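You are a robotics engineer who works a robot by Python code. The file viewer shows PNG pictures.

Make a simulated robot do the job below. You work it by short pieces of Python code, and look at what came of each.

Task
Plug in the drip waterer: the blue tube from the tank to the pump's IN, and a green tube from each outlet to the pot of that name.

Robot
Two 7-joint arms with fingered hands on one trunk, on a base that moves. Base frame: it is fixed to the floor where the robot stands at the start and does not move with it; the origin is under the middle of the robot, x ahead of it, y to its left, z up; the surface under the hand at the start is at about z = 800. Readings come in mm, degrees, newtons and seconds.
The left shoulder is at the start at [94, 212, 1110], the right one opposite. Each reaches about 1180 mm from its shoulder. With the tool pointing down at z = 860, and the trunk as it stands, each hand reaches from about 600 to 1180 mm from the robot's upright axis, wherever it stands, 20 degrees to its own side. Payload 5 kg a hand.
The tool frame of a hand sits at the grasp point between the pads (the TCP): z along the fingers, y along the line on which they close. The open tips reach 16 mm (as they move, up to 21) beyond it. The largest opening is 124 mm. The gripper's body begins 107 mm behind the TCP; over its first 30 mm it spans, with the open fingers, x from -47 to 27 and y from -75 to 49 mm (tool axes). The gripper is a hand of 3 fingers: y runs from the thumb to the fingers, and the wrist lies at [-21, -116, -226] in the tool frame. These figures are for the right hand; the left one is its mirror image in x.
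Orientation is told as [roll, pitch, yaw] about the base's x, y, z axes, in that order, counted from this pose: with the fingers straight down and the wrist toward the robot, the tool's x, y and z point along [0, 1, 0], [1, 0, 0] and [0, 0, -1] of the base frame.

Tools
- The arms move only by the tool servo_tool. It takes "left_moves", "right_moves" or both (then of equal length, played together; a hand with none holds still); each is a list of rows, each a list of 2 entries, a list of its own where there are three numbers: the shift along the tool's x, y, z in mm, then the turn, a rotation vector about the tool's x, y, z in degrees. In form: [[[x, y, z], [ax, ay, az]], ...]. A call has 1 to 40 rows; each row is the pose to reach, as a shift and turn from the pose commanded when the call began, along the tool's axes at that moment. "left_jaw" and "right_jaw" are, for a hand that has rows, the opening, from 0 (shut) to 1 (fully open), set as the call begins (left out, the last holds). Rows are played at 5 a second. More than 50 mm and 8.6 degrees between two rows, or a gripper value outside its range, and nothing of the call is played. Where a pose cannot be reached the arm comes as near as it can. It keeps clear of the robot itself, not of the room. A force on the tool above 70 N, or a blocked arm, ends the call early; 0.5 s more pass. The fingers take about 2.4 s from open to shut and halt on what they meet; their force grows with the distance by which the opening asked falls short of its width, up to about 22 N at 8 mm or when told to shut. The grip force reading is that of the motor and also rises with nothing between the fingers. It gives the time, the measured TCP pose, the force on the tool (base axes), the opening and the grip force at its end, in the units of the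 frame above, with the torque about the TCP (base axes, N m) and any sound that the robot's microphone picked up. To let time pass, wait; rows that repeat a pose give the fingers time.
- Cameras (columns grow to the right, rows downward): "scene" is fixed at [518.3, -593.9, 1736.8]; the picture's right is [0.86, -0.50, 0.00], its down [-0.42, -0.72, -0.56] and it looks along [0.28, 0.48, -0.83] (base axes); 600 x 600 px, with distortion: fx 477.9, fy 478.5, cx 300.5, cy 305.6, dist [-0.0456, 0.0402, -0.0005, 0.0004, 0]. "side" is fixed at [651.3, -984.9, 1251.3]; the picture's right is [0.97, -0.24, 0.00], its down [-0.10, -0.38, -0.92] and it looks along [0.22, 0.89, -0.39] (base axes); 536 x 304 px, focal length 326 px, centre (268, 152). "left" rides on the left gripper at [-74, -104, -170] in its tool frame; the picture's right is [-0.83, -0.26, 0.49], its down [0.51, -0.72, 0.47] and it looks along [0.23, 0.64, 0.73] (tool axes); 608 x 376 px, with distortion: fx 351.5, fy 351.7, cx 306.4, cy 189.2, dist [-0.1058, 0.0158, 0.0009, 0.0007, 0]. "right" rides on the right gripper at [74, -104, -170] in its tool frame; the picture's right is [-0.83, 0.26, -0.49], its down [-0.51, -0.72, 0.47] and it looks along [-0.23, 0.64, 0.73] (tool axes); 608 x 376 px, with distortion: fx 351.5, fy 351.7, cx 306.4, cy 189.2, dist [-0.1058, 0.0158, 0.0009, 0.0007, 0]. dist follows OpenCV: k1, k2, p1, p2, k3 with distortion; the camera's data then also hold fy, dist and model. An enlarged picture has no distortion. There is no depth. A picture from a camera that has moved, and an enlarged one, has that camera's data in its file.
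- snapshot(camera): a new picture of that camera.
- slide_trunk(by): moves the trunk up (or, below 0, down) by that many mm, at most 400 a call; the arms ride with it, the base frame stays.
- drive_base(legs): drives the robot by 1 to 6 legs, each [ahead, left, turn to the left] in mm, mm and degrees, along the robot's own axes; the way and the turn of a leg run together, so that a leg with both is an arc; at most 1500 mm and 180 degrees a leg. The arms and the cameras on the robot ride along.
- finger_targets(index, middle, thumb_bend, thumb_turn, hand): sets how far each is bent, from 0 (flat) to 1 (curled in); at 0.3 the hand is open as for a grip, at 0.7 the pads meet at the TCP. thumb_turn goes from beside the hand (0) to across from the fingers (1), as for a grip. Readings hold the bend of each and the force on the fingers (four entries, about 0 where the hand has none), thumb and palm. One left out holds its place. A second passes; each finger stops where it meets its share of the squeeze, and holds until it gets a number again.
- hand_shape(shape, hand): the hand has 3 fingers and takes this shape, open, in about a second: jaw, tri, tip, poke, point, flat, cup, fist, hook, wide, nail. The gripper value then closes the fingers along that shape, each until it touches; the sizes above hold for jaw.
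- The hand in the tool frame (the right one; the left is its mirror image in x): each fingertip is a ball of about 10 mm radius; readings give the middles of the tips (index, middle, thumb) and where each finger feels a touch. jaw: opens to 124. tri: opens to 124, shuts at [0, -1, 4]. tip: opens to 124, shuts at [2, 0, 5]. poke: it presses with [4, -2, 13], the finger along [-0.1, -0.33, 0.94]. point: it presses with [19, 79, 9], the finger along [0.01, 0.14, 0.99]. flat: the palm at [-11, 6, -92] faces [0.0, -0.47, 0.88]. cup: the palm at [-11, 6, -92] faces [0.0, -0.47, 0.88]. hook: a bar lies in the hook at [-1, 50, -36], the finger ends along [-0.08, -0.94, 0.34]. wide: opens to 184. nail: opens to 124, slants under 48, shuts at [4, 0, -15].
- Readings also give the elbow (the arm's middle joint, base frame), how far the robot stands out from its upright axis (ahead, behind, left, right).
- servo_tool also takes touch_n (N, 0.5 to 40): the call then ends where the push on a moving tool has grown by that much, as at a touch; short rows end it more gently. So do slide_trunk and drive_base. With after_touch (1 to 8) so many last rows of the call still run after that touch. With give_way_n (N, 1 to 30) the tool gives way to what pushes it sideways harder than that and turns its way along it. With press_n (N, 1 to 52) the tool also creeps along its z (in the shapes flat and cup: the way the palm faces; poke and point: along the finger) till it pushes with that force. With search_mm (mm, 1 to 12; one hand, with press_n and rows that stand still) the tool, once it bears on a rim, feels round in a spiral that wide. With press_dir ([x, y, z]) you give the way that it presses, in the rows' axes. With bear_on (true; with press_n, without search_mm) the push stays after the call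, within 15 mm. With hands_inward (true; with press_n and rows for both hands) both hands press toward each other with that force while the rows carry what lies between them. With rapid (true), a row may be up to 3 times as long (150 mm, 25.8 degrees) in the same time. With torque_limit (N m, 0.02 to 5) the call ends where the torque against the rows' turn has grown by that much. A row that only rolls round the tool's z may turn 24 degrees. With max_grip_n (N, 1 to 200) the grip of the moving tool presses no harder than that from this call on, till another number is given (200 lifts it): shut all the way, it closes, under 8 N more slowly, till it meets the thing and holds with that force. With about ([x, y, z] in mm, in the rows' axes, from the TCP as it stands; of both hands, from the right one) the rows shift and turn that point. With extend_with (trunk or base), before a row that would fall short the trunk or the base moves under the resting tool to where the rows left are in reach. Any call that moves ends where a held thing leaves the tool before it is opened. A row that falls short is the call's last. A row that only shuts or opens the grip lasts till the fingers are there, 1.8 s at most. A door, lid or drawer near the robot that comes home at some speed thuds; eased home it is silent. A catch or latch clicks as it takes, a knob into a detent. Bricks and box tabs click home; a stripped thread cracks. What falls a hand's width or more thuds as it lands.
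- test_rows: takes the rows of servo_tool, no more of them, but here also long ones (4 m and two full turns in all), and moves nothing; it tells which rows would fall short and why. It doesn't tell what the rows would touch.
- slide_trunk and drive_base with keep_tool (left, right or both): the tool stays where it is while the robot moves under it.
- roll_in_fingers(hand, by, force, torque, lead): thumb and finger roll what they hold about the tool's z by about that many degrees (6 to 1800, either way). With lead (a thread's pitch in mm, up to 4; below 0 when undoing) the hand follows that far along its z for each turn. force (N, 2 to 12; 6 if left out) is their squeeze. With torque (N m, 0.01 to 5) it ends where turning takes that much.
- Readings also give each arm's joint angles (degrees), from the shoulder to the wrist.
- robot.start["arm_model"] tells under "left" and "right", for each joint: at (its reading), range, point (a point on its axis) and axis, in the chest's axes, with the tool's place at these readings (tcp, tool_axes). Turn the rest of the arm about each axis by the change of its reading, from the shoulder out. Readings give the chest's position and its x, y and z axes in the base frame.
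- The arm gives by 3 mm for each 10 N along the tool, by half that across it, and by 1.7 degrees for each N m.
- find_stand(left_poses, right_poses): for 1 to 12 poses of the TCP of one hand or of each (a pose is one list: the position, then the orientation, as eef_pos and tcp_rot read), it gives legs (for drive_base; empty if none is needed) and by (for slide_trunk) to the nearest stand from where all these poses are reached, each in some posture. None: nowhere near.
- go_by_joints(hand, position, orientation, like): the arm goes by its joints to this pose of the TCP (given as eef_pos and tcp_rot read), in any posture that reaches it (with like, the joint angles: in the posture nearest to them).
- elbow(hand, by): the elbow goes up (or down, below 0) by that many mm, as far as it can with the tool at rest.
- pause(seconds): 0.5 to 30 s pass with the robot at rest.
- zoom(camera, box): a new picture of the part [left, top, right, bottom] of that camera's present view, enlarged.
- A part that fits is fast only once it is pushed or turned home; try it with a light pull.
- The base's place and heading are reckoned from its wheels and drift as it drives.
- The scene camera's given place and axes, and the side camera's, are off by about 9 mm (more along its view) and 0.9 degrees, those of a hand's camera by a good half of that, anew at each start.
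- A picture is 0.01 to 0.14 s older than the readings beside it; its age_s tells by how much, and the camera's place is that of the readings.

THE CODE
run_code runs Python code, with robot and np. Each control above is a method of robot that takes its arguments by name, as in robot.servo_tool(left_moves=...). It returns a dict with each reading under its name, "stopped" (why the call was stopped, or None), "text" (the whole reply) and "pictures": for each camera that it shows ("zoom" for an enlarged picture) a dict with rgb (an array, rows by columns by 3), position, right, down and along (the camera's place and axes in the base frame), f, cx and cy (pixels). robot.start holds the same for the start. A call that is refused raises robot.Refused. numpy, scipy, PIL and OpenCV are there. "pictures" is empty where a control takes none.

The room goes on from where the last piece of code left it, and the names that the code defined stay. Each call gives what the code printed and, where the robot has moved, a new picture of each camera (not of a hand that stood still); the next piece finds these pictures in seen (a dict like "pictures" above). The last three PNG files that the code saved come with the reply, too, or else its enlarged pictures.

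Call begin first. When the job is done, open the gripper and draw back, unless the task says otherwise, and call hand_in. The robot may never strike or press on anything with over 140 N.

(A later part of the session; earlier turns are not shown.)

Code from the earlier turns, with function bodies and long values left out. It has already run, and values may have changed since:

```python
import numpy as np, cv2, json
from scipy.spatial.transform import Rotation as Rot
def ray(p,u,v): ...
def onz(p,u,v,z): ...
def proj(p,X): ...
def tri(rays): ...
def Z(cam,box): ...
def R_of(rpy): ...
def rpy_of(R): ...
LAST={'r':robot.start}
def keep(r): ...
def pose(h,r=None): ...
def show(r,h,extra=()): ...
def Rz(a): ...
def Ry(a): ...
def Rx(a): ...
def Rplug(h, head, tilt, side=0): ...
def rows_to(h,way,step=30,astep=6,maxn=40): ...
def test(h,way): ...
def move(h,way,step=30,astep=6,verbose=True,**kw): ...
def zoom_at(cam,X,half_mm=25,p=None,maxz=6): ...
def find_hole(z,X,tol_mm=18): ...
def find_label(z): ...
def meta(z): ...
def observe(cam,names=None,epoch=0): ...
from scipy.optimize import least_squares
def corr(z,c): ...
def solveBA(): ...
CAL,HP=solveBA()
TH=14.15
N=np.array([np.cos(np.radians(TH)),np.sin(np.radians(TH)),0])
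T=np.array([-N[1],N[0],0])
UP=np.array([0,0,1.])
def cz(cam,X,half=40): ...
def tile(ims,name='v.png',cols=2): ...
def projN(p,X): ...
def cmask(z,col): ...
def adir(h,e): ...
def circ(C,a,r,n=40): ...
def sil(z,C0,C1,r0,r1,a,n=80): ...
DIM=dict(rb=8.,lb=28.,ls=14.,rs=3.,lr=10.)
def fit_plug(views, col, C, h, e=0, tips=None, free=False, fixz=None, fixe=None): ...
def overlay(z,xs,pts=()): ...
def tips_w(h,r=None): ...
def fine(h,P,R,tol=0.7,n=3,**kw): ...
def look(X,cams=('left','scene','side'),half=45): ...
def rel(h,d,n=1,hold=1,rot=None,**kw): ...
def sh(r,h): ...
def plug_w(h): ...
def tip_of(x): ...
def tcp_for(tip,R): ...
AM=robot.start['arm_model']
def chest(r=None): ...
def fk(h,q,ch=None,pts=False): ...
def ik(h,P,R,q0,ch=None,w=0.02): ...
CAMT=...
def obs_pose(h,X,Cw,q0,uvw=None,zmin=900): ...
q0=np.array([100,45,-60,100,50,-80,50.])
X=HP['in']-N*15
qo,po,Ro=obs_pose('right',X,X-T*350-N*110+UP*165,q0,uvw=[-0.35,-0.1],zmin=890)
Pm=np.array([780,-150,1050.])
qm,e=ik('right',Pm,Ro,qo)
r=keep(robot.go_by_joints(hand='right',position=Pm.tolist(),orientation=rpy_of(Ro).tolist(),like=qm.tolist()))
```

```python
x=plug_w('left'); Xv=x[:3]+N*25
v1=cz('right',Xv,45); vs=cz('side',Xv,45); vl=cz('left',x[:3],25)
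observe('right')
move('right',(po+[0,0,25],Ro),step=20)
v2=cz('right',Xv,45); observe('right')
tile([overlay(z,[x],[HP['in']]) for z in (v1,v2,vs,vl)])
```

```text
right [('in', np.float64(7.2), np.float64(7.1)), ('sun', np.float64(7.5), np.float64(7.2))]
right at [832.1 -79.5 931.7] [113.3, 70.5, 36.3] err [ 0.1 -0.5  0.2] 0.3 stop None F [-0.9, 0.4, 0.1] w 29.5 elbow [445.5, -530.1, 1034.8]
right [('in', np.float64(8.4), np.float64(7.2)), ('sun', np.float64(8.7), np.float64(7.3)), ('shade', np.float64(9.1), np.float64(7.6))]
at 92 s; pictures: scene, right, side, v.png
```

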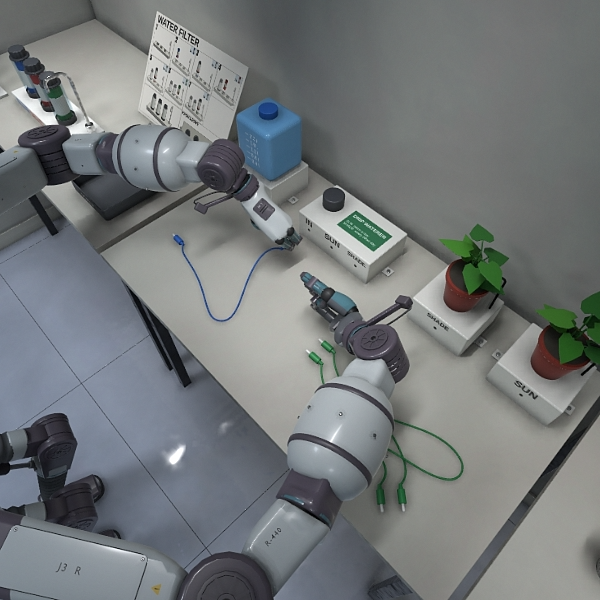

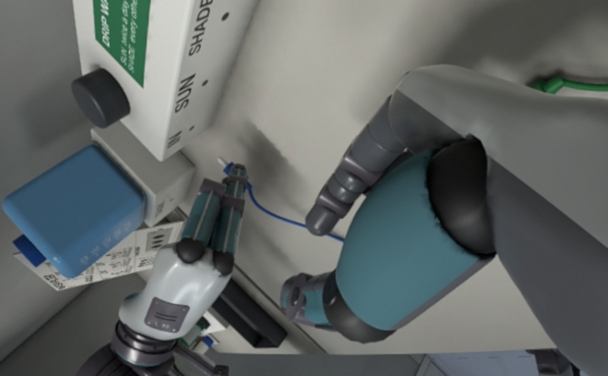

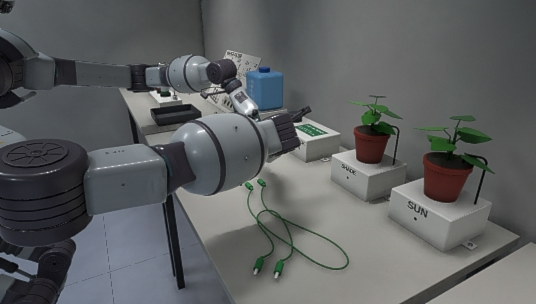

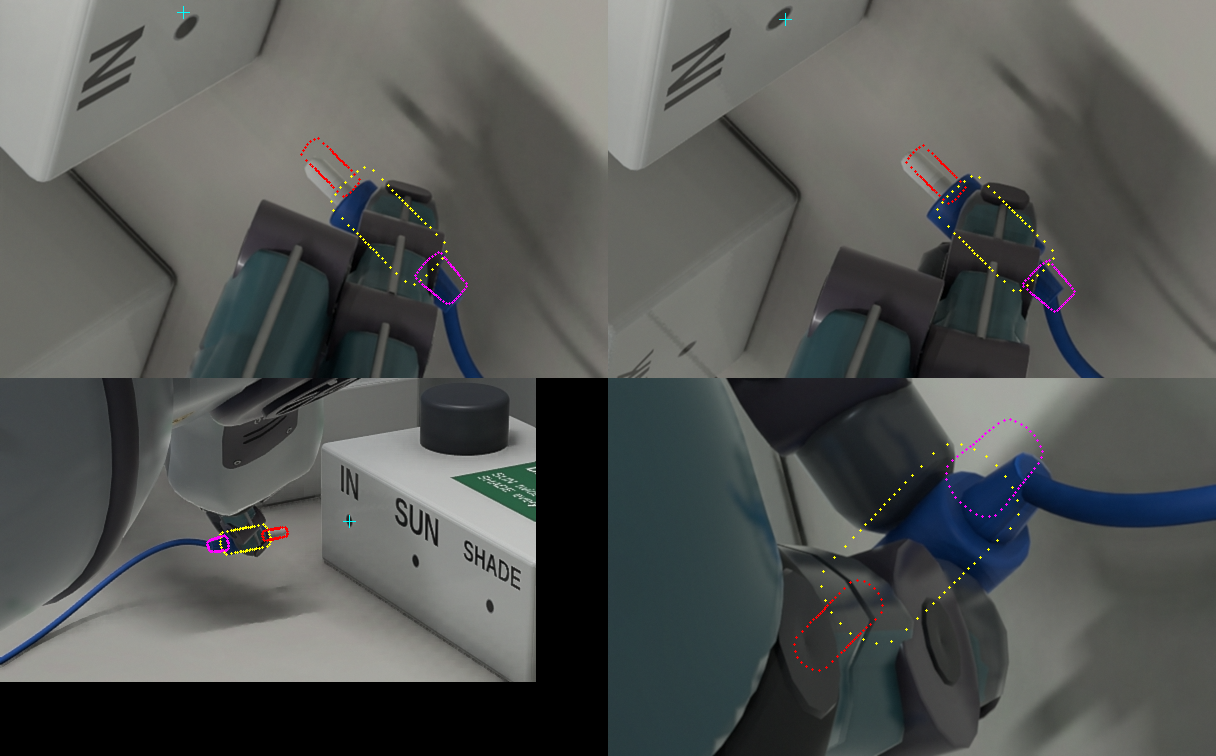

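```python
DIM['lr']=8.5
def reg(z,k):
    b=find_hole(z,HP[k],8)
    if b is None: print('no hole'); return z
    d=np.array(b[1:3])-projN(z,HP[k])[0]; q=dict(z); q['cx']=z['cx']+d[0]; q['cy']=z['cy']+d[1]; return q
def tnu(v): return np.array([v@N,v@T,v@UP])
x=plug_w('left'); e=HP['in']-tip_of(x); print(tnu(e))
r=rel('left',N*(e@N-5)+T*(e@T)+UP*e[2],n=8,touch_n=3); sh(r,'left')
x=plug_w('left'); print(tnu(HP['in']-tip_of(x)))
v2=reg(cz('right',HP['in']-N*20,30),'in')
move('right',(Pm+[30,30,-20],Ro),step=20)
v1=reg(cz('right',HP['in']-N*20,30),'in'); vs=reg(cz('side',HP['in']-N*20,30),'in'); vc=reg(cz('scene',HP['in']-N*20,30),'in')
tile([z['rgb'] for z in (v1,v2)]+[overlay(z,[x],[HP['in']]) for z in (v1,v2,vs,vc)])
```

```text
[45.5 -0.6 -1.2]
t 94.5 None p [918.7, 113.7, 849.9] F [-0.2, -0.2, -0.2] w 5.8 g 4.8 [3.8, 0.0, 0.0, 0.0, 4.0, 0.0] tips [-3.3, 12.4, 5.4] [-2.2, -15.6, 2.3] touch [[-4.3, 5.0, 8.3], None, [-3.4, -7.9, 7.2]]
[ 2.8 -0.5  0.8]
right at [ 810.  -120.8 1030.1] [114.5, 71.1, 37.4] err [ 0.  -0.8  0.1] 0.5 stop None F [-0.1, 0.0, 0.4] w 29.5 elbow [421.7, -564.9, 1082.6]
no hole
at 96 s; pictures: scene, right, left, side, v.png
```

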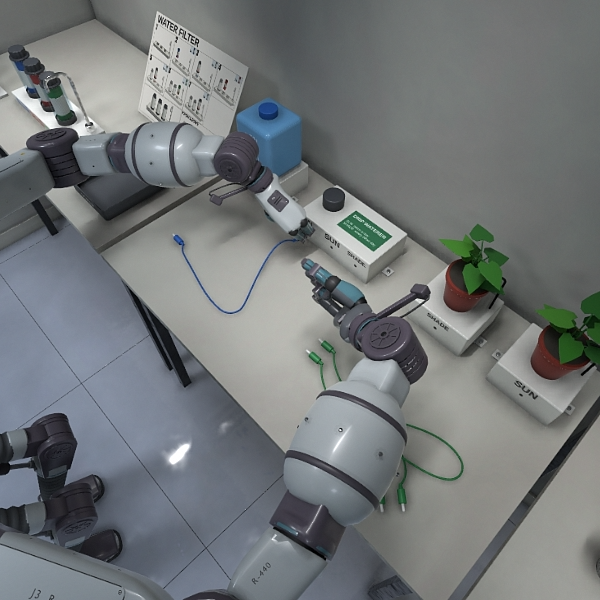

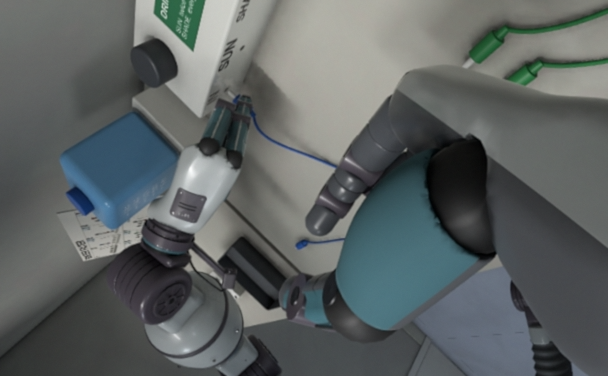

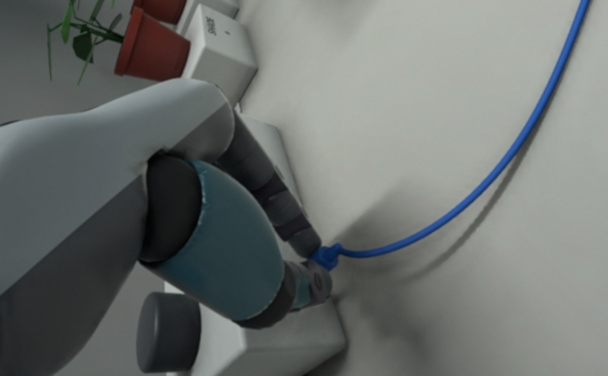

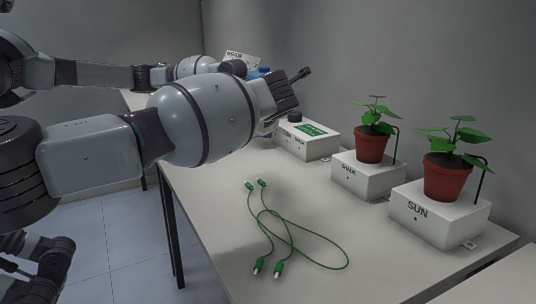

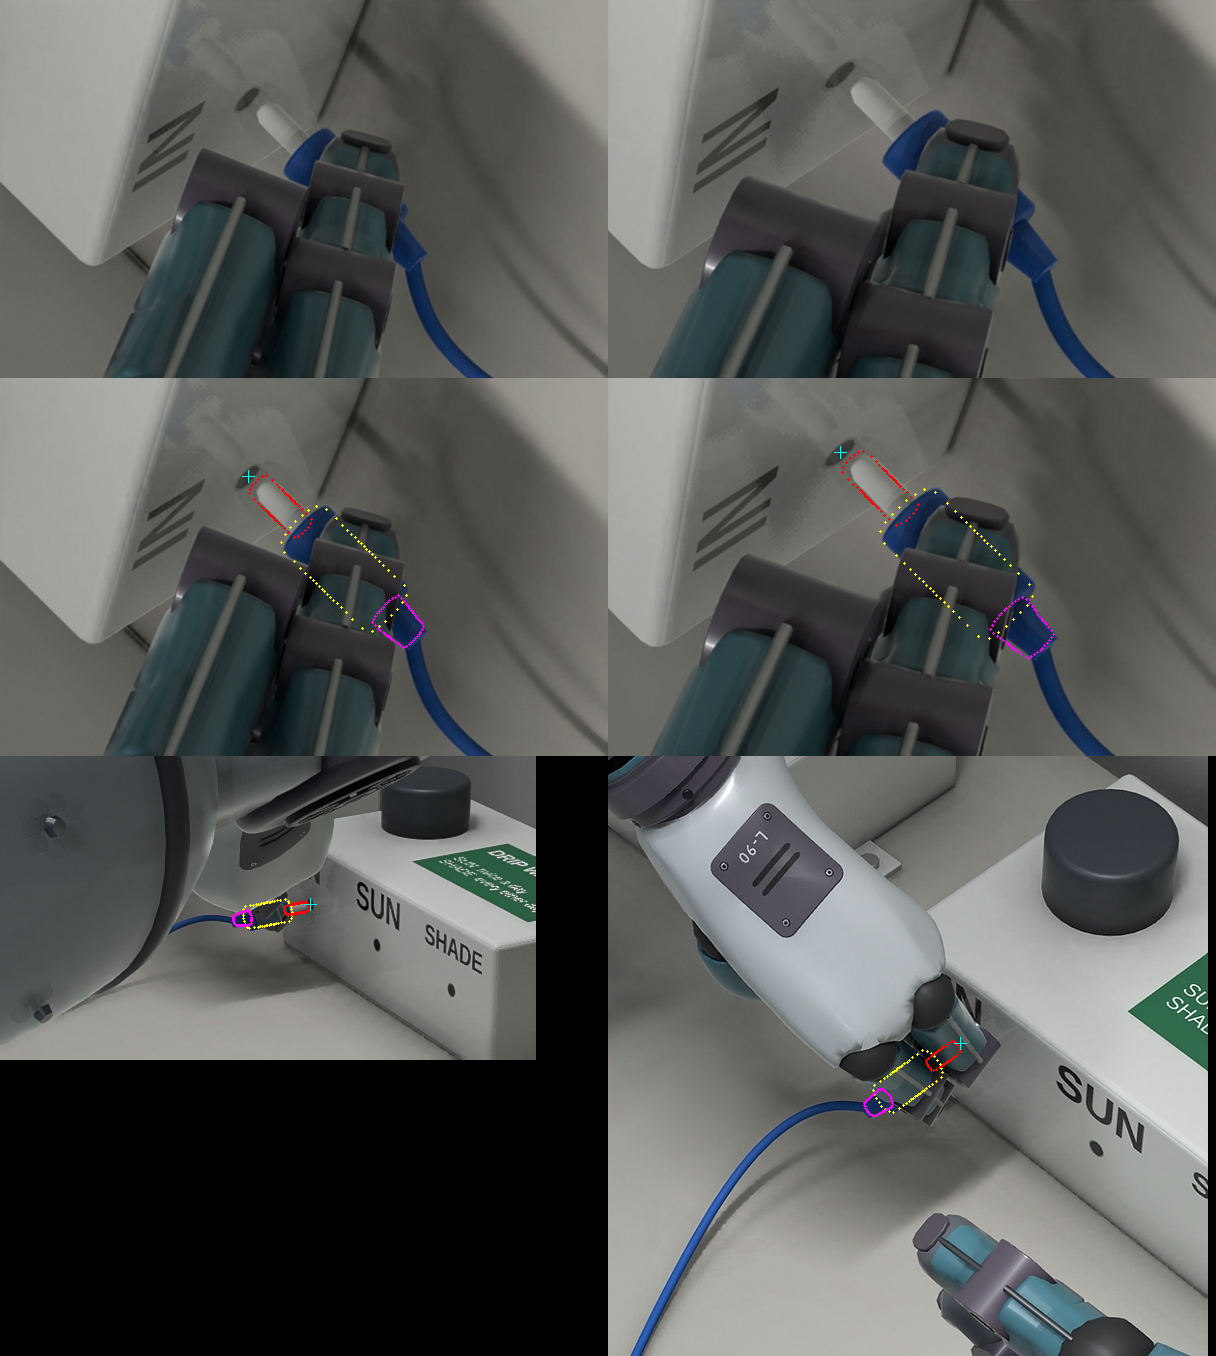

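```python
move('right',(po+[0,0,25],Ro),step=20)
r=rel('left',-T*0.3+UP*0.6)
def st(h,k):
    r=LAST['r']; F=np.array(r.get(h+'_mean force',r[h+'_ft_force']))
    print('gap',tnu(HP[k]-tip_of(plug_w(h))),'F',tnu(F),'g',r[h+'_finger forces'][0],r[h+'_finger forces'][4],'w',r[h+'_width'],'touch',r.get(h+'_touch'),(r['stopped'] or '')[:40],[l for l in r['text'].split('\n') if 'sound' in l or 'click' in l or 'heard' in l])
for i in range(5):
    r=rel('left',N*2,n=2,hold=3,touch_n=3); st('left','in')
    if r['stopped'] or abs(tnu(np.array(r['left_mean force']))[0])>3: break
x=plug_w('left'); v=cz('right',HP['in']-N*20,30); tile([v['rgb'],overlay(v,[x],[HP['in']])])
```

```text
right at [832.  -79.5 933.5] [113.3, 70.8, 36.3] err [-0.  -0.5  2. ] 0.2 stop None F [-0.5, -0.8, 0.3] w 29.5 elbow [442.6, -531.3, 1038.3]
gap [ 2.2  1.3 -0.1] F [-0.2  0.   0.2] g 3.7 4.0 w 5.8 touch [[-4.2, 5.4, 8.1], None, [-3.3, -8.4, 6.9]]  []
gap [-0.6  0.2 -1.2] F [ 0.2 -0.3 -0.1] g 3.7 3.9 w 5.8 touch [[-4.0, 4.6, 8.1], None, [-2.9, -7.0, 6.9]]  []
gap [-2.9 -0.8 -0.1] F [-0.2 -0.4  0.4] g 0.0 0.0 w 0.0 touch None stopped in row 5 (left hand): the held t []
at 102 s; pictures: scene, right, left, side, v.png
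```

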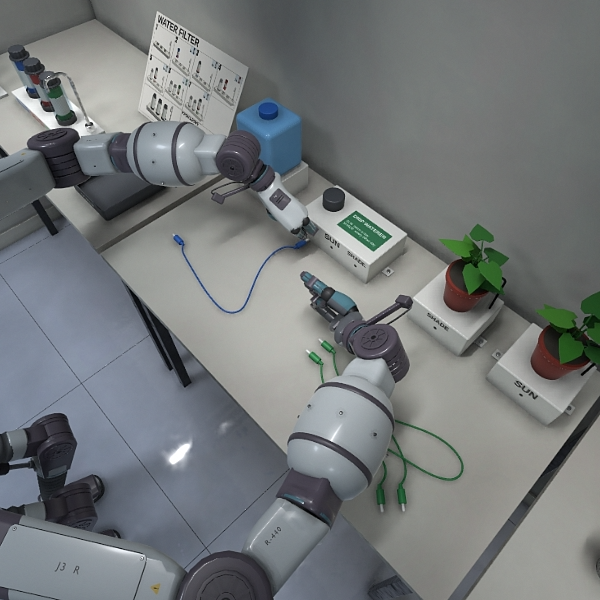

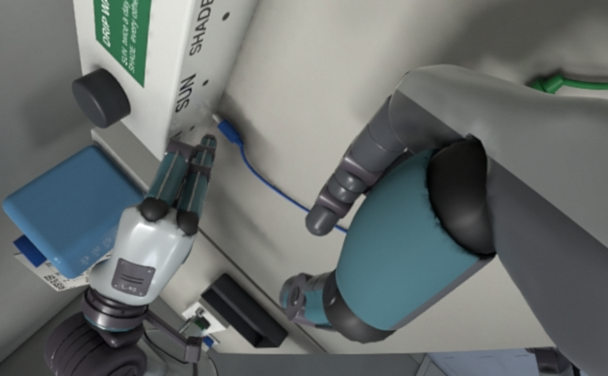

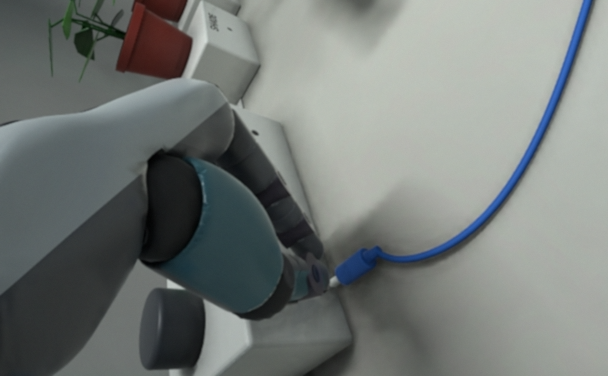

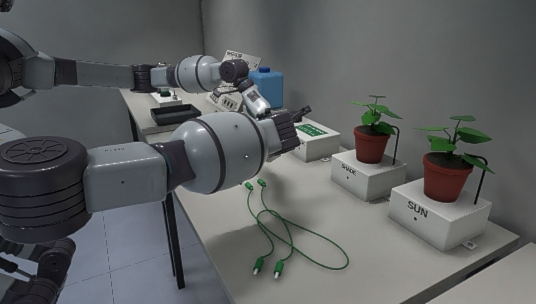

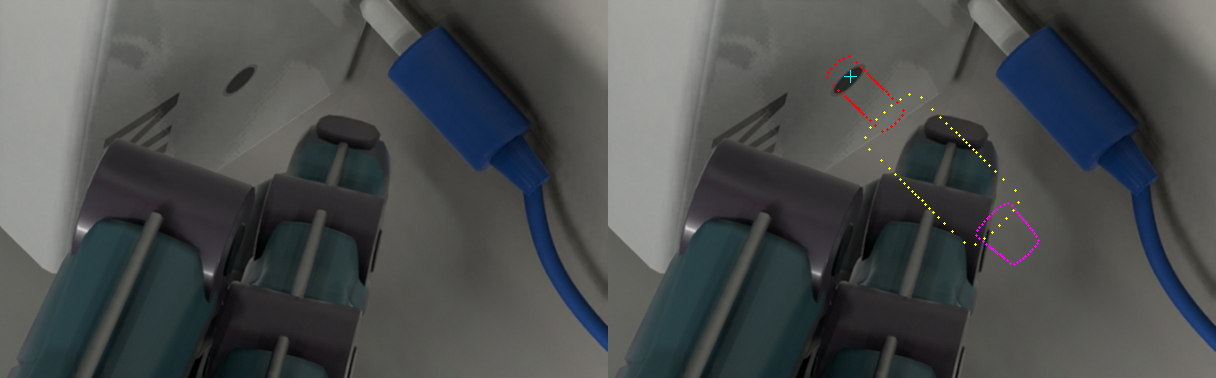

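```python
print(r['text'].split('\n')[-1])
p,_=pose('left')
move('left',[(p-N*40+UP*10,None),([830,175,850],None)],left_jaw=0.2)
def down_touch(h,dz,n=None,f=3):
    r=rel(h,[0,0,-dz],n=n or int(dz/1.3),touch_n=f); return r
def press(h,f=3,hold=5,d=(0,0,-1),**kw):
    p,R=pose(h); return keep(robot.servo_tool(**{h+'_moves':[[[0,0,0],[0,0,0]]]*hold},press_n=f,press_dir=(R.T@np.array(d,float)).tolist(),**kw))
def touches(h):
    p,R=pose(h); return [None if t is None else (p+R@np.array(t)).round(1).tolist() for t in (LAST['r'].get(h+'_touch') or [])]
rel('left',[0,0,-22],n=2); r=down_touch('left',22); sh(r,'left'); r=press('left',4); sh(r,'left'); print(touches('left'))
rel('left',[0,0,25],n=2)
p,_=pose('left'); move('left',(p,Rplug('left',TH,0))); rel('left',[0,0,-12],n=2)
r=down_touch('left',25); sh(r,'left'); r=press('left',4); sh(r,'left'); print(touches('left'))
rel('left',[0,0,30],n=2)
```

```text
stopped in row 5 (left hand): the held thing left the tool; the commanded pose is now the measured one
left at [829.5 172.4 850.4] [25.3, -0.1, -75.4] err [-0.5 -2.6  0.4] 0 stop None F [-0.6, 0.0, -0.4] w 24.6 elbow [402.5, 566.1, 1003.6]
t 107.5 stopped in row 10 (left hand): the force on the tool changed by as much as was asked; the commanded pose now lies on the row's line, as far along as the tool got p [827.6, 173.9, 818.3] F [0.1, -0.3, 0.1] w 24.9 g 0.1 [0.6, 0.1, 0.1, 0.0, 0.1, 0.0] tips [-2.0, 21.9, 5.5] [0.3, -22.3, 3.3] touch [[-5.6, 24.5, 17.2], None, None]
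t 108.8 None p [827.8, 174.1, 818.0] F [-0.09, -0.57, 3.35] w 24.8 g 0.1 [3.8, 0.1, 0.0, 0.0, 0.0, 0.0] tips [-2.0, 21.9, 5.5] [0.3, -22.3, 3.3] touch [[-4.3, 24.1, 16.9], None, None]
[[837.2, 151.5, 801.0], None, None]
left at [829.1 174.2 841.1] [0.3, -0.2, -76.1] err [ 1.  -0.7  0.8] 0.4 stop None F [-0.4, 0.4, 0.2] w 24.9 elbow [444.7, 522.0, 1005.5]
t 115.0 stopped in row 11 (left hand): the force on the tool changed by as much as was asked; the commanded pose now lies on the row's line, as far along as the tool got p [830.2, 176.4, 817.7] F [-0.6, -0.3, -0.3] w 24.9 g 0.1 [0.4, 0.0, 0.0, 0.1, 0.0, 0.1] tips [-2.0, 21.9, 5.5] [0.3, -22.3, 3.3] touch [[-6.0, 24.2, 17.7], None, None]
t 116.2 None p [830.2, 176.0, 817.4] F [0.51, -0.16, 3.27] w 25.3 g 0.0 [3.4, 0.0, 0.0, 0.2, 0.0, 0.0] tips [-2.0, 21.9, 5.5] [0.3, -22.3, 3.3] touch [[-6.4, 23.7, 17.4], None, None]
[[829.8, 151.4, 800.1], None, None]
at 117 s; pictures: scene, left, side
```

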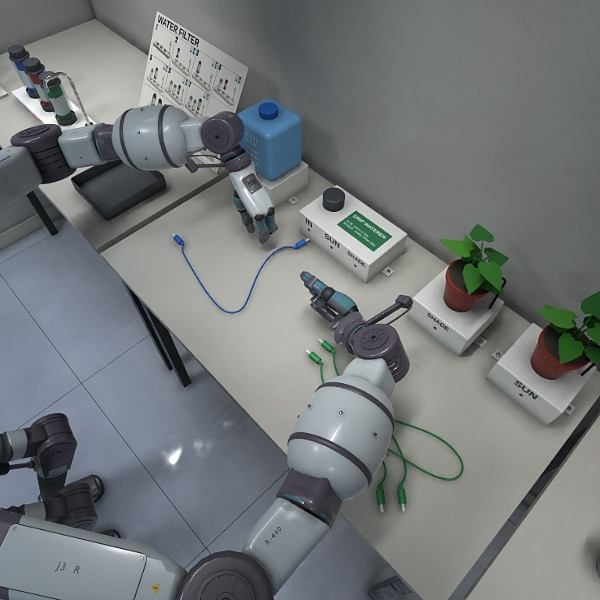

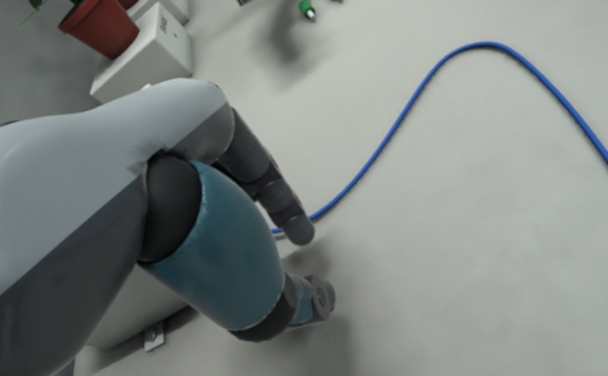

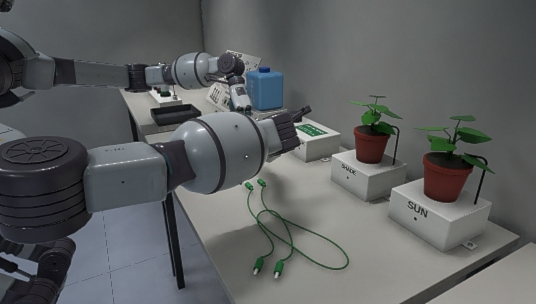

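```python
r=keep(robot.hand_shape(shape='nail',hand='left'))
r=rel('left',[0,0,0],hold=5,left_jaw=24/124); sh(r,'left')
for tl in (0,15,28):
    move('left',([825,180,828],Rplug('left',TH,tl)),verbose=False)
    rel('left',[0,0,-12],n=2)
    r=down_touch('left',25); r=press('left',4); sh(r,'left'); print(tl,touches('left'))
    rel('left',[0,0,25],n=2)
```

```text
t 121.5 None p [830.3, 173.6, 843.3] F [-0.02, 0.02, 0.01] w 25.4 g 0.1 [0.0, 0.1, 0.1, 0.0, 0.0, 0.0] tips [-5.0, 22.3, -15.5] [-3.5, -23.6, -16.9] touch None
t 128.9 None p [824.8, 180.9, 796.8] F [0.47, 0.02, 3.8] w 24.1 g 0.1 [4.0, 0.0, 0.1, 0.1, 0.0, 0.0] tips [-5.0, 21.8, -14.7] [-3.5, -23.6, -16.9] touch [[-10.0, 16.0, -5.2], None, None]
0 [[819.0, 163.0, 802.0], None, None]
t 137.1 None p [824.7, 178.9, 797.8] F [0.63, 0.18, 2.86] w 25.1 g 0.0 [4.2, 0.0, 0.0, 0.0, 0.0, 0.1] tips [-4.5, 22.8, -15.0] [-3.5, -23.6, -16.9] touch [[-10.0, 15.7, -4.7], None, None]
15 [[818.0, 161.0, 799.8], None, None]
t 144.5 None p [824.4, 178.7, 800.5] F [0.64, -0.39, 2.83] w 24.7 g 0.0 [3.7, 0.0, 0.0, 0.1, 0.0, 0.0] tips [-5.0, 22.1, -15.3] [-3.5, -23.6, -16.9] touch [[-10.4, 16.2, -5.2], None, None]
28 [[817.1, 160.1, 800.3], None, None]
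at 146 s; pictures: scene, left, side
```

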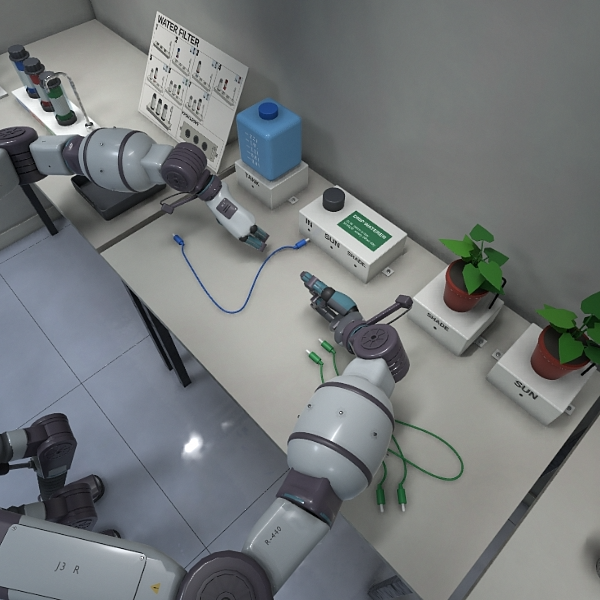

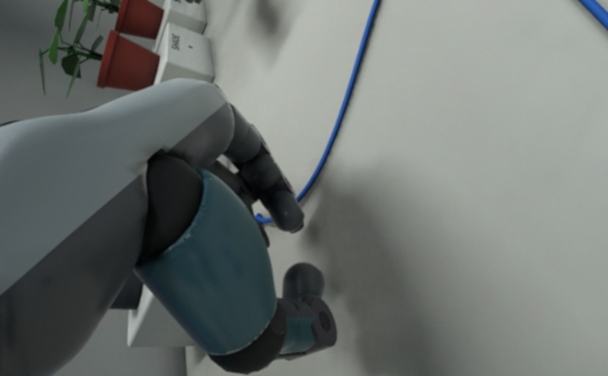

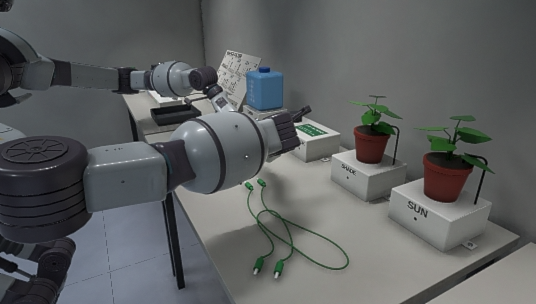

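```python
C0=HP['in']-N*32; C0[2]=807
V=[cz('right',C0,35),cz('scene',C0,35),cz('left',C0,35)]
V[0]=reg(V[0],'in'); V[1]=reg(V[1],'in')
x=fit_plug(V[:2],'blue',C0,14,0,fixz=805.8,fixe=0); print(x,tnu(HP['in']-tip_of(x)))
tile([overlay(z,[x]) for z in V if z])
```

```text
[923.9 115.6 805.8   9.3   0.1] [ 0.3  1.6 32.7]
at 146 s; pictures: v.png
```

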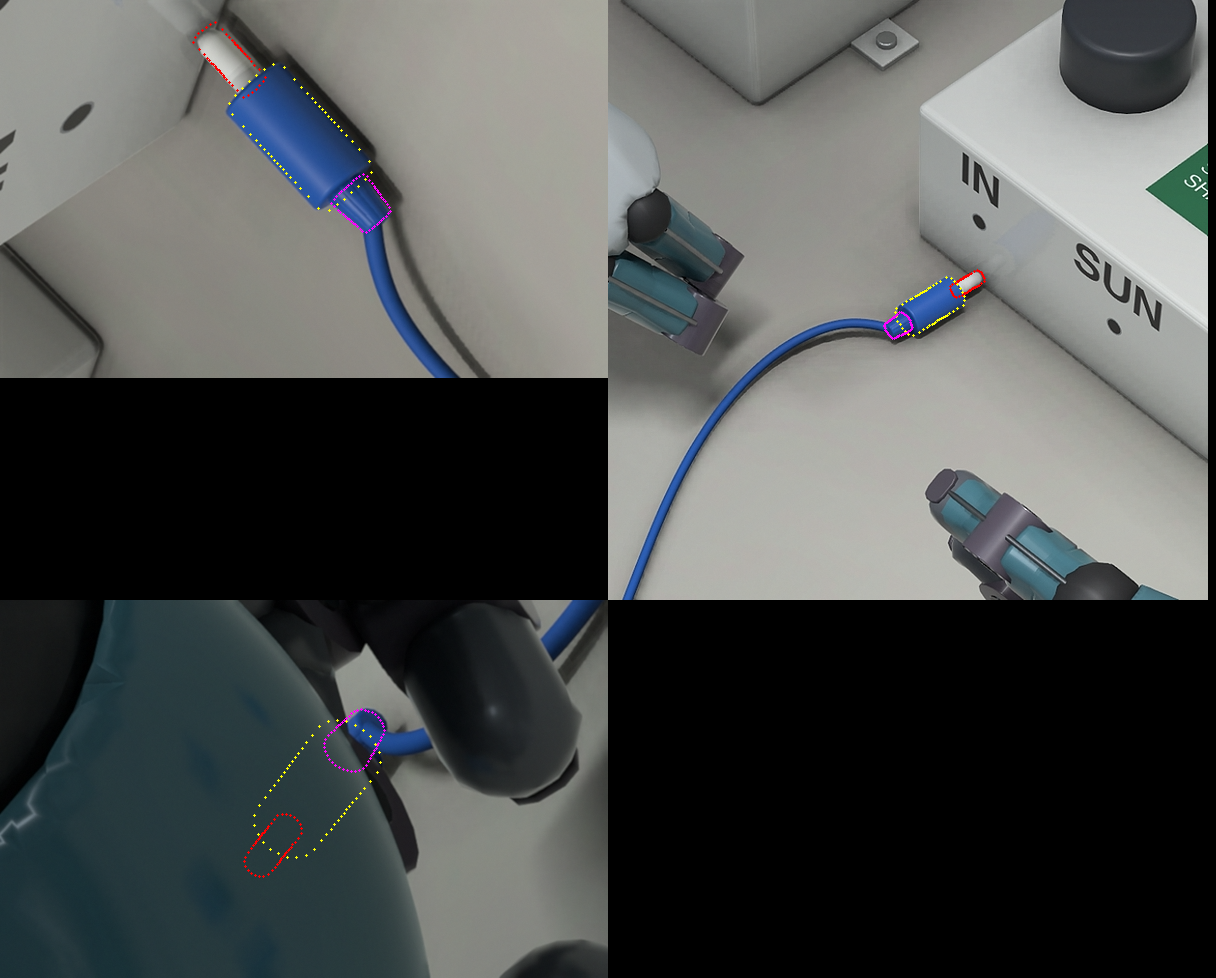

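```python
NM={'left':np.array([-4.3,-0.6,-16.]),'right':np.array([4.3,-0.6,-16.])}
xp=x.copy(); hd=10.; Rg=Rplug('left',hd,28); G=xp[:3]-adir(hd,0)*2.0; G[2]=812.5
Pg=G-Rg@NM['left']; print(Pg)
move('left',[(Pg+[0,0,35]-N*30,Rg),(Pg+[0,0,22],Rg)],step=15,touch_n=5)
p,_=pose('left'); rel('left',np.r_[(Pg-p)[:2]*0.7,-12],n=3,touch_n=4)
r=down_touch('left',18); r=press('left',3); sh(r,'left'); print(tips_w('left'),touches('left'))
V=[cz('right',C0,30),cz('left',C0,25)]
r=press('left',3,hold=8,left_jaw=0,max_grip_n=5); sh(r,'left'); print(tips_w('left'),touches('left'))
V+=[cz('right',C0,30),cz('left',C0,25)]
tile([z['rgb'] for z in V if z])
```

```text
[933.1 116.6 800.4]
left at [932.8 118.  822. ] [27.8, 0.2, -80.0] err [-0.3  1.4 -0.4] 0.3 stop None F [0.4, -0.2, 0.5] w 24.5 elbow [472.9, 473.6, 977.1]
t 156.0 None p [932.2, 115.7, 799.0] F [0.34, 0.1, 2.56] w 24.6 g 0.1 [3.8, 0.0, 0.1, 0.0, 0.0, 0.1] tips [-4.9, 22.2, -14.4] [-3.5, -23.6, -16.9] touch [[-10.6, 15.3, -5.0], None, None]
[[925.2  91.9 809.4]
 [916.6 116.1 855.7]
 [917.2 137.  812.3]] [[923.4, 98.6, 798.4], None, None]
t 158.4 None p [932.3, 115.8, 799.2] F [0.75, -0.39, 2.99] w 10.1 g 5.3 [5.5, 0.0, 0.1, 0.1, 3.3, 0.0] tips [-6.2, 13.3, -15.0] [-3.6, -17.7, -17.6] touch [[-7.4, 6.6, -9.5], None, [-3.3, -9.2, -12.8]]
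[[922.3 100.5 809.5]
 [911.  115.9 866.4]
 [918.  131.2 813.1]] [[922.6, 107.4, 804.1], None, [921.9, 123.3, 809.0]]
at 158 s; pictures: scene, left, side, v.png
```

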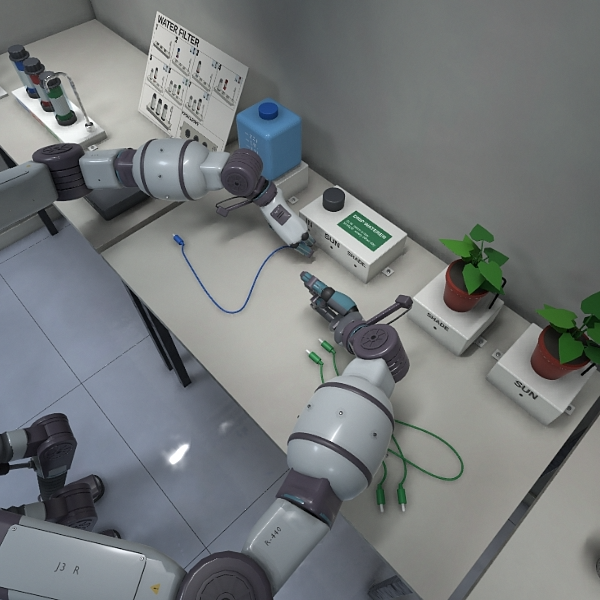

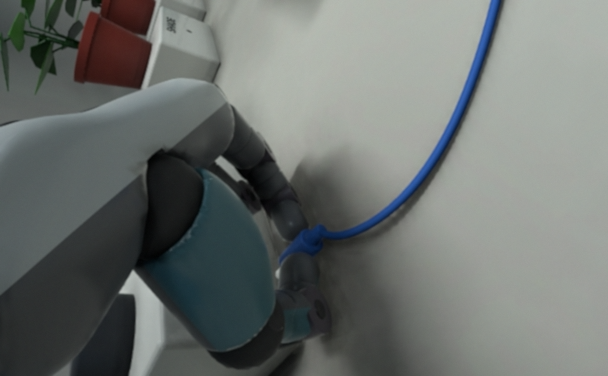

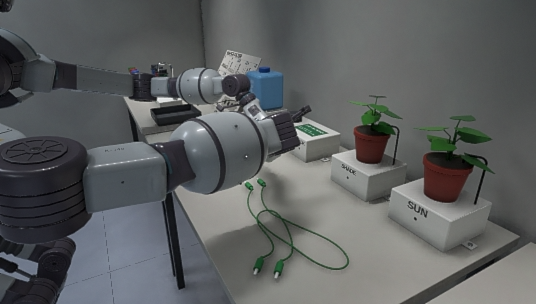

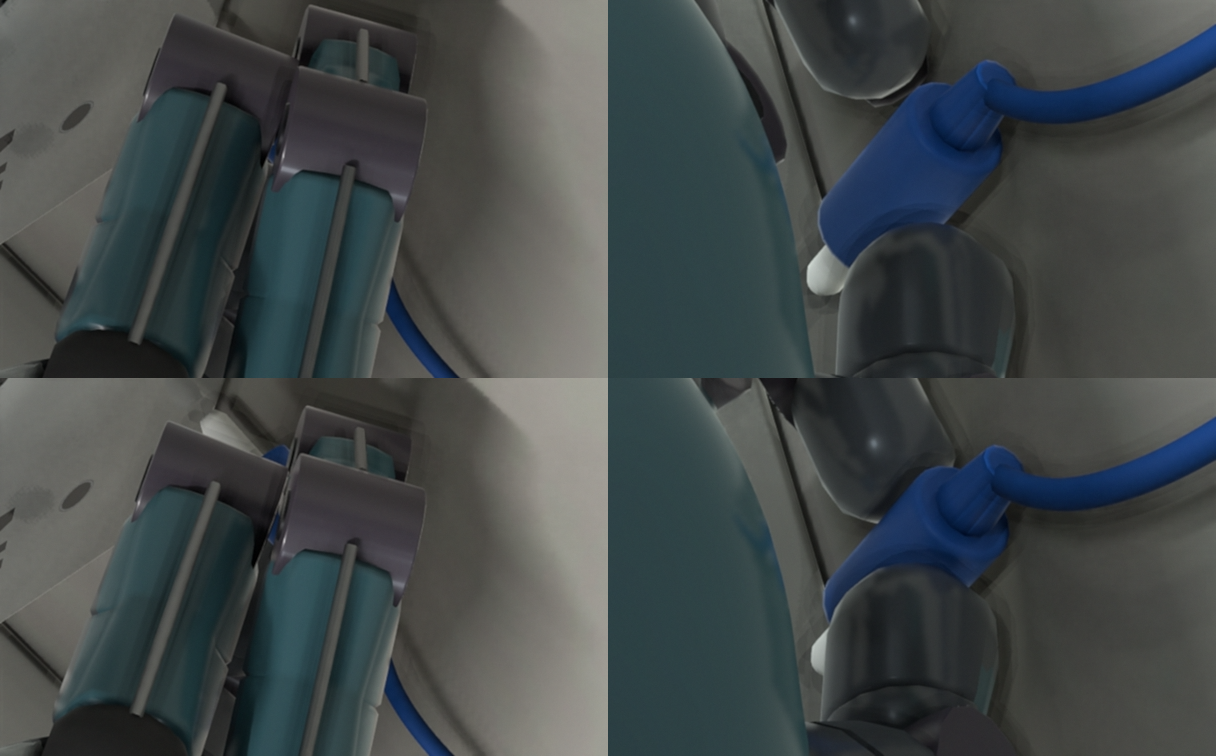

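```python
r=rel('left',np.array([0,0,8])-N*4,n=3,hold=3); sh(r,'left')
V=[cz('left',C0,25)]
r=rel('left',[0,0,0],hold=7,left_jaw=0,max_grip_n=12); sh(r,'left')
V+=[cz('left',C0,25)]
r=rel('left',[0,0,0],hold=7,left_jaw=0,max_grip_n=200); sh(r,'left')
V+=[cz('left',C0,25),cz('right',C0,30)]
tile([z['rgb'] for z in V if z])
```

```text
t 159.7 None p [927.2, 116.0, 807.3] F [0.22, -0.11, 0.02] w 8.1 g 2.9 [2.2, 0.0, 0.1, 0.0, 2.1, 0.1] tips [-6.0, 13.3, -13.7] [-3.1, -16.5, -16.0] touch [[-5.9, 5.7, -12.3], None, [-4.8, -9.1, -13.8]]
t 161.4 None p [927.2, 116.1, 807.2] F [-0.01, -0.02, -0.35] w 8.7 g 5.8 [4.3, 0.0, 0.1, 0.0, 4.2, 0.1] tips [-6.0, 13.3, -13.7] [-2.9, -16.9, -16.7] touch [[-3.5, 4.7, -9.8], None, [-3.2, -8.8, -10.2]]
t 163.1 None p [927.2, 116.1, 807.2] F [0.14, -0.01, -0.04] w 7.2 g 9.7 [8.9, 0.0, 0.0, 0.0, 8.9, 0.0] tips [-6.0, 13.3, -13.7] [-3.0, -16.7, -15.4] touch [[-1.9, 5.6, -8.3], None, [-0.6, -8.4, -8.5]]
at 163 s; pictures: scene, left, side, v.png
```

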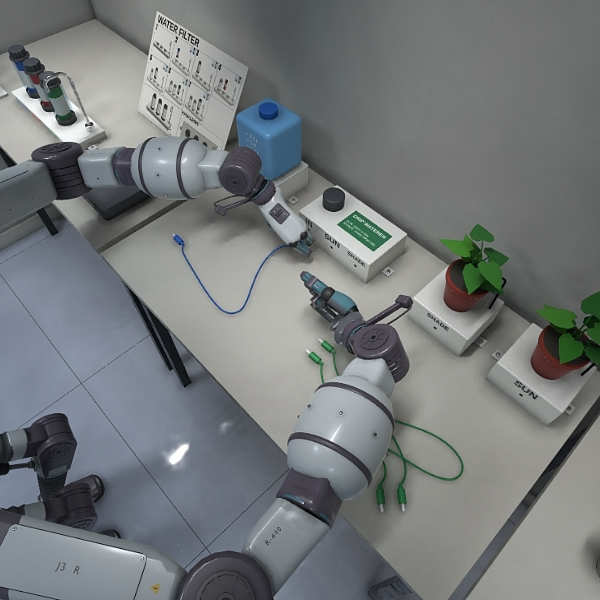

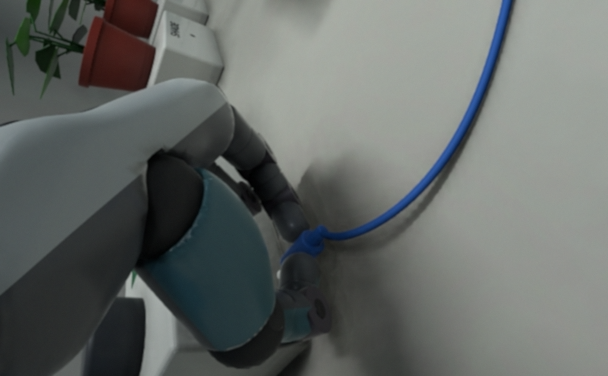

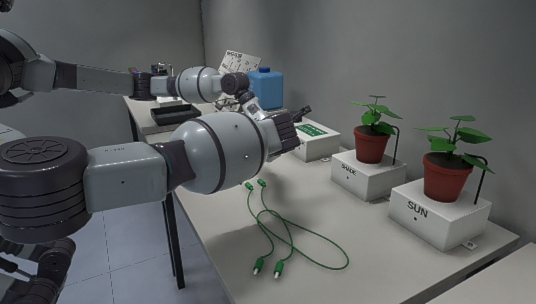

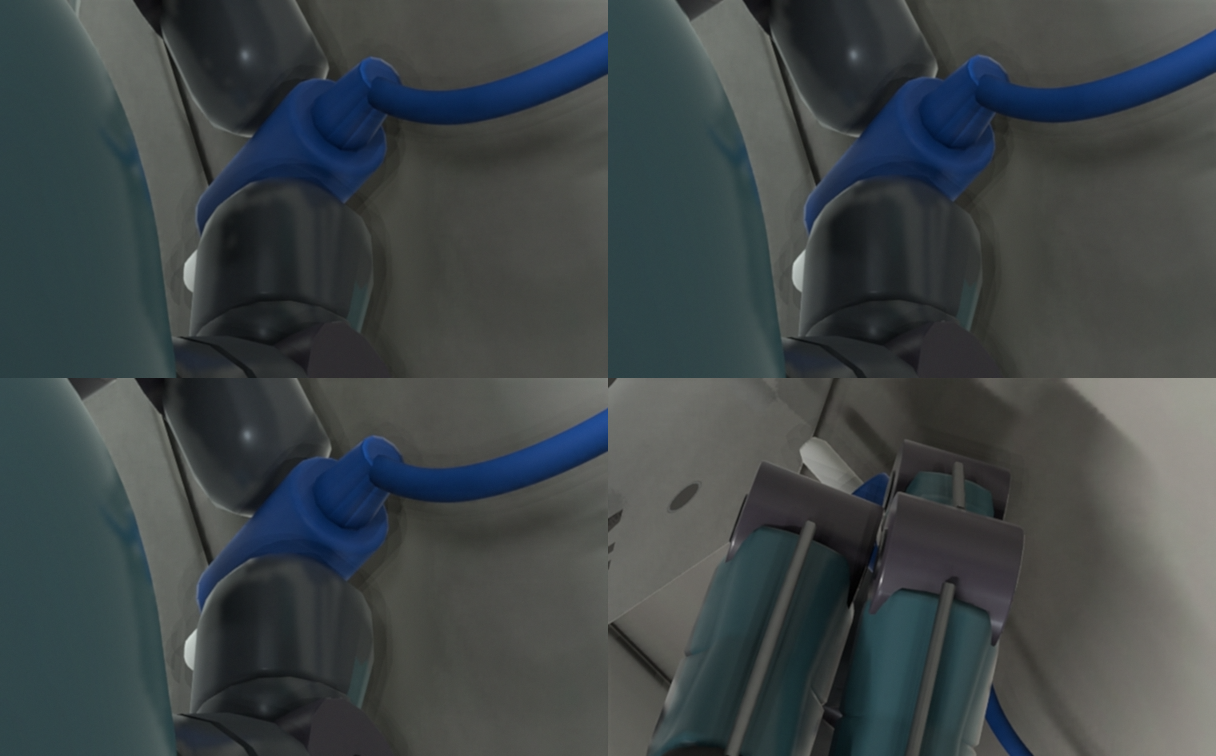

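```python
r=rel('left',[0,0,0],hold=7); sh(r,'left')
pg=np.array([932.3,115.8,799.5]); Rgm=pose('left')[1]
inh=dict(c=Rgm.T@(np.array([923.9,116.3,807])-pg),a=Rgm.T@adir(10,0)); print(inh)
Ri=Rplug('left',TH,28)
p,_=pose('left')
r=move('left',[(p-N*15+UP*10,None),(tcp_for(HP['in']-N*20,Ri),Ri)],step=8,astep=3); sh(r,'left')
x=plug_w('left'); print(x)
V=[reg(cz('right',HP['in']-N*30,35),'in'),cz('left',x[:3],22)]
tile([z['rgb'] for z in V]+[overlay(z,[x],[HP['in']]) for z in V])
```

```text
t 164.8 None p [927.2, 116.1, 807.1] F [0.14, 0.11, -0.1] w 7.2 g 10.0 [8.8, 0.1, 0.1, 0.0, 8.8, 0.1] tips [-6.0, 13.3, -13.7] [-3.0, -16.7, -15.4] touch [[-2.0, 6.1, -7.5], None, [-0.7, -9.1, -8.8]]
{'c': array([ -3.7,  -2. , -10.4]), 'a': array([0.9, 0. , 0.5])}
left at [914.  110.3 831.6] [28.0, -0.4, -75.8] err [0.7 0.2 0.6] 0.4 stop None F [0.2, -0.3, 0.8] w 7.2 elbow [464.0, 486.0, 975.8]
t 166.3 None p [914.0, 110.3, 831.6] F [0.2, -0.3, 0.8] w 7.2 g 9.8 [8.7, 0.1, 0.1, 0.0, 8.7, 0.1] tips [-6.0, 13.3, -13.7] [-3.0, -16.7, -15.4] touch [[-1.8, 5.9, -8.1], None, [-0.7, -8.7, -8.6]]
[905.6 110.3 839.1  14.2   0.1]
at 166 s; pictures: scene, left, side, v.png
```

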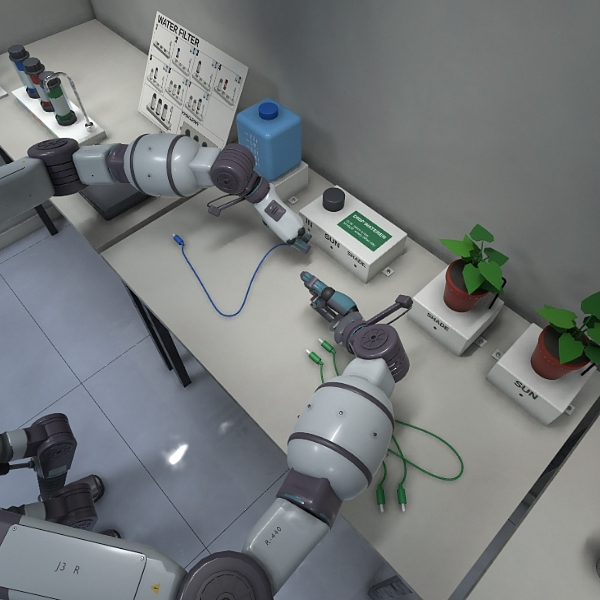

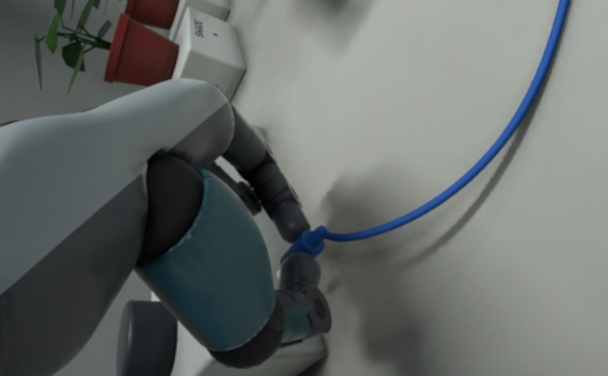

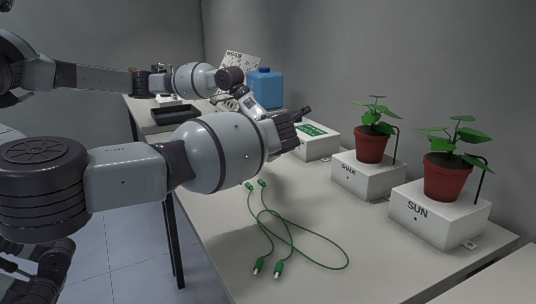

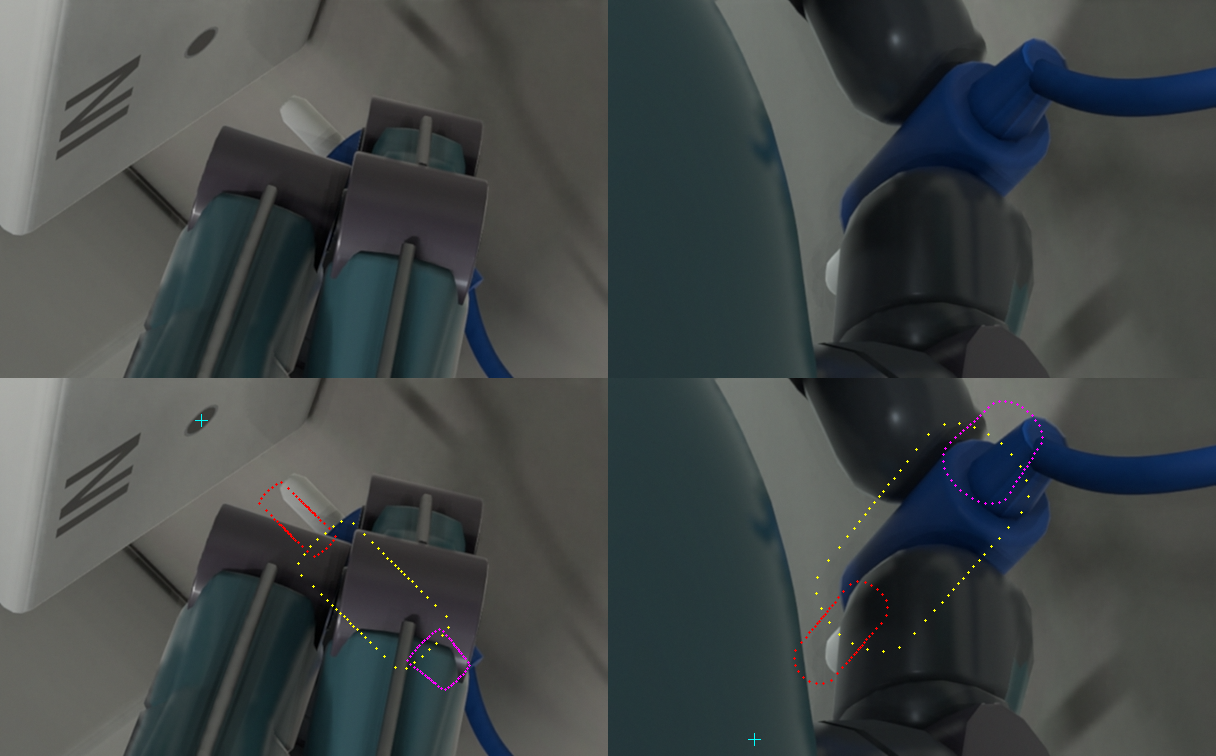

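```python
S_TIP=27.5; S_F=13.5; S_R=-13.5; S_E=-22.
def fit_pts(x0,obs,lat=None,sl=0.7,free_off=(),verbose=True,soff=4.):
    # obs: list of (view,[(s,u,v,sigma_px)])
    def res(y):
        a=adir(y[3],y[4]); out=[]; k=5
        for i,(z,L) in enumerate(obs):
            off=np.zeros(2)
            if i in free_off:
                sc=z['f']/((y[:3]-z['position'])@z['along']); off=y[k:k+2]*sc; out+=list(y[k:k+2]/soff); k+=2
            for s,u,v,sg in L: out+=list((projN(z,y[:3]+a*s)[0]+off-[u,v])/sg)
        if lat is not None: out.append(((y[:3]-lat[0])@lat[1])/sl)
        out+=[(y[3]-x0[3])/8,(y[4]-x0[4])/8]; out+=list((y[:3]-x0[:3])/8)
        return np.array(out)
    s=least_squares(res,np.r_[x0[:5],np.zeros(2*len(free_off))]); sd=np.sqrt(np.diag(np.linalg.inv(s.jac.T@s.jac)))
    if verbose: print('fit',s.x,'sd',sd,'res',s.fun)
    return s.x[:5]
def touch_lat(h):
    p,R=pose(h); t=LAST['r'][h+'_touch']; return p+R@((np.array(t[0])+np.array(t[2]))/2),R[:,1]
xn=fit_pts(x,[(V[0],[(S_TIP,288,103,2),(S_E,467,294,5),(S_F,338,152,5)]),(V[1],[(S_E,435,57,2),(S_R,388,120,3),(S_TIP,240,275,8)])],lat=touch_lat('left'),free_off=(1,))
print(tnu(HP['in']-tip_of(xn)))
xs=fit_plug([V[1]],'blue',xn[:3],xn[3],xn[4]); print(xs)
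tile([overlay(z,[xn],[HP['in']]) for z in V]+[overlay(z,[xs],[HP['in']]) for z in V])
```

```text
fit [905.4 109.6 835.8  12.6  -1.1   0.5   1.5] sd [0.3 0.7 0.6 1.1 0.9 0.7 0.8] res [-0.1 -0.1  0.  -0.5  0.2  0.9  0.1  0.4 -1.3  2.6  2.1 -4.6 -0.6  1.8 -0.  -0.2 -0.1 -0.  -0.1 -0.4]
[19.6  1.3  3.2]
[892.1 110.5 838.2 -28.4 -36.3]
at 166 s; pictures: v.png
```

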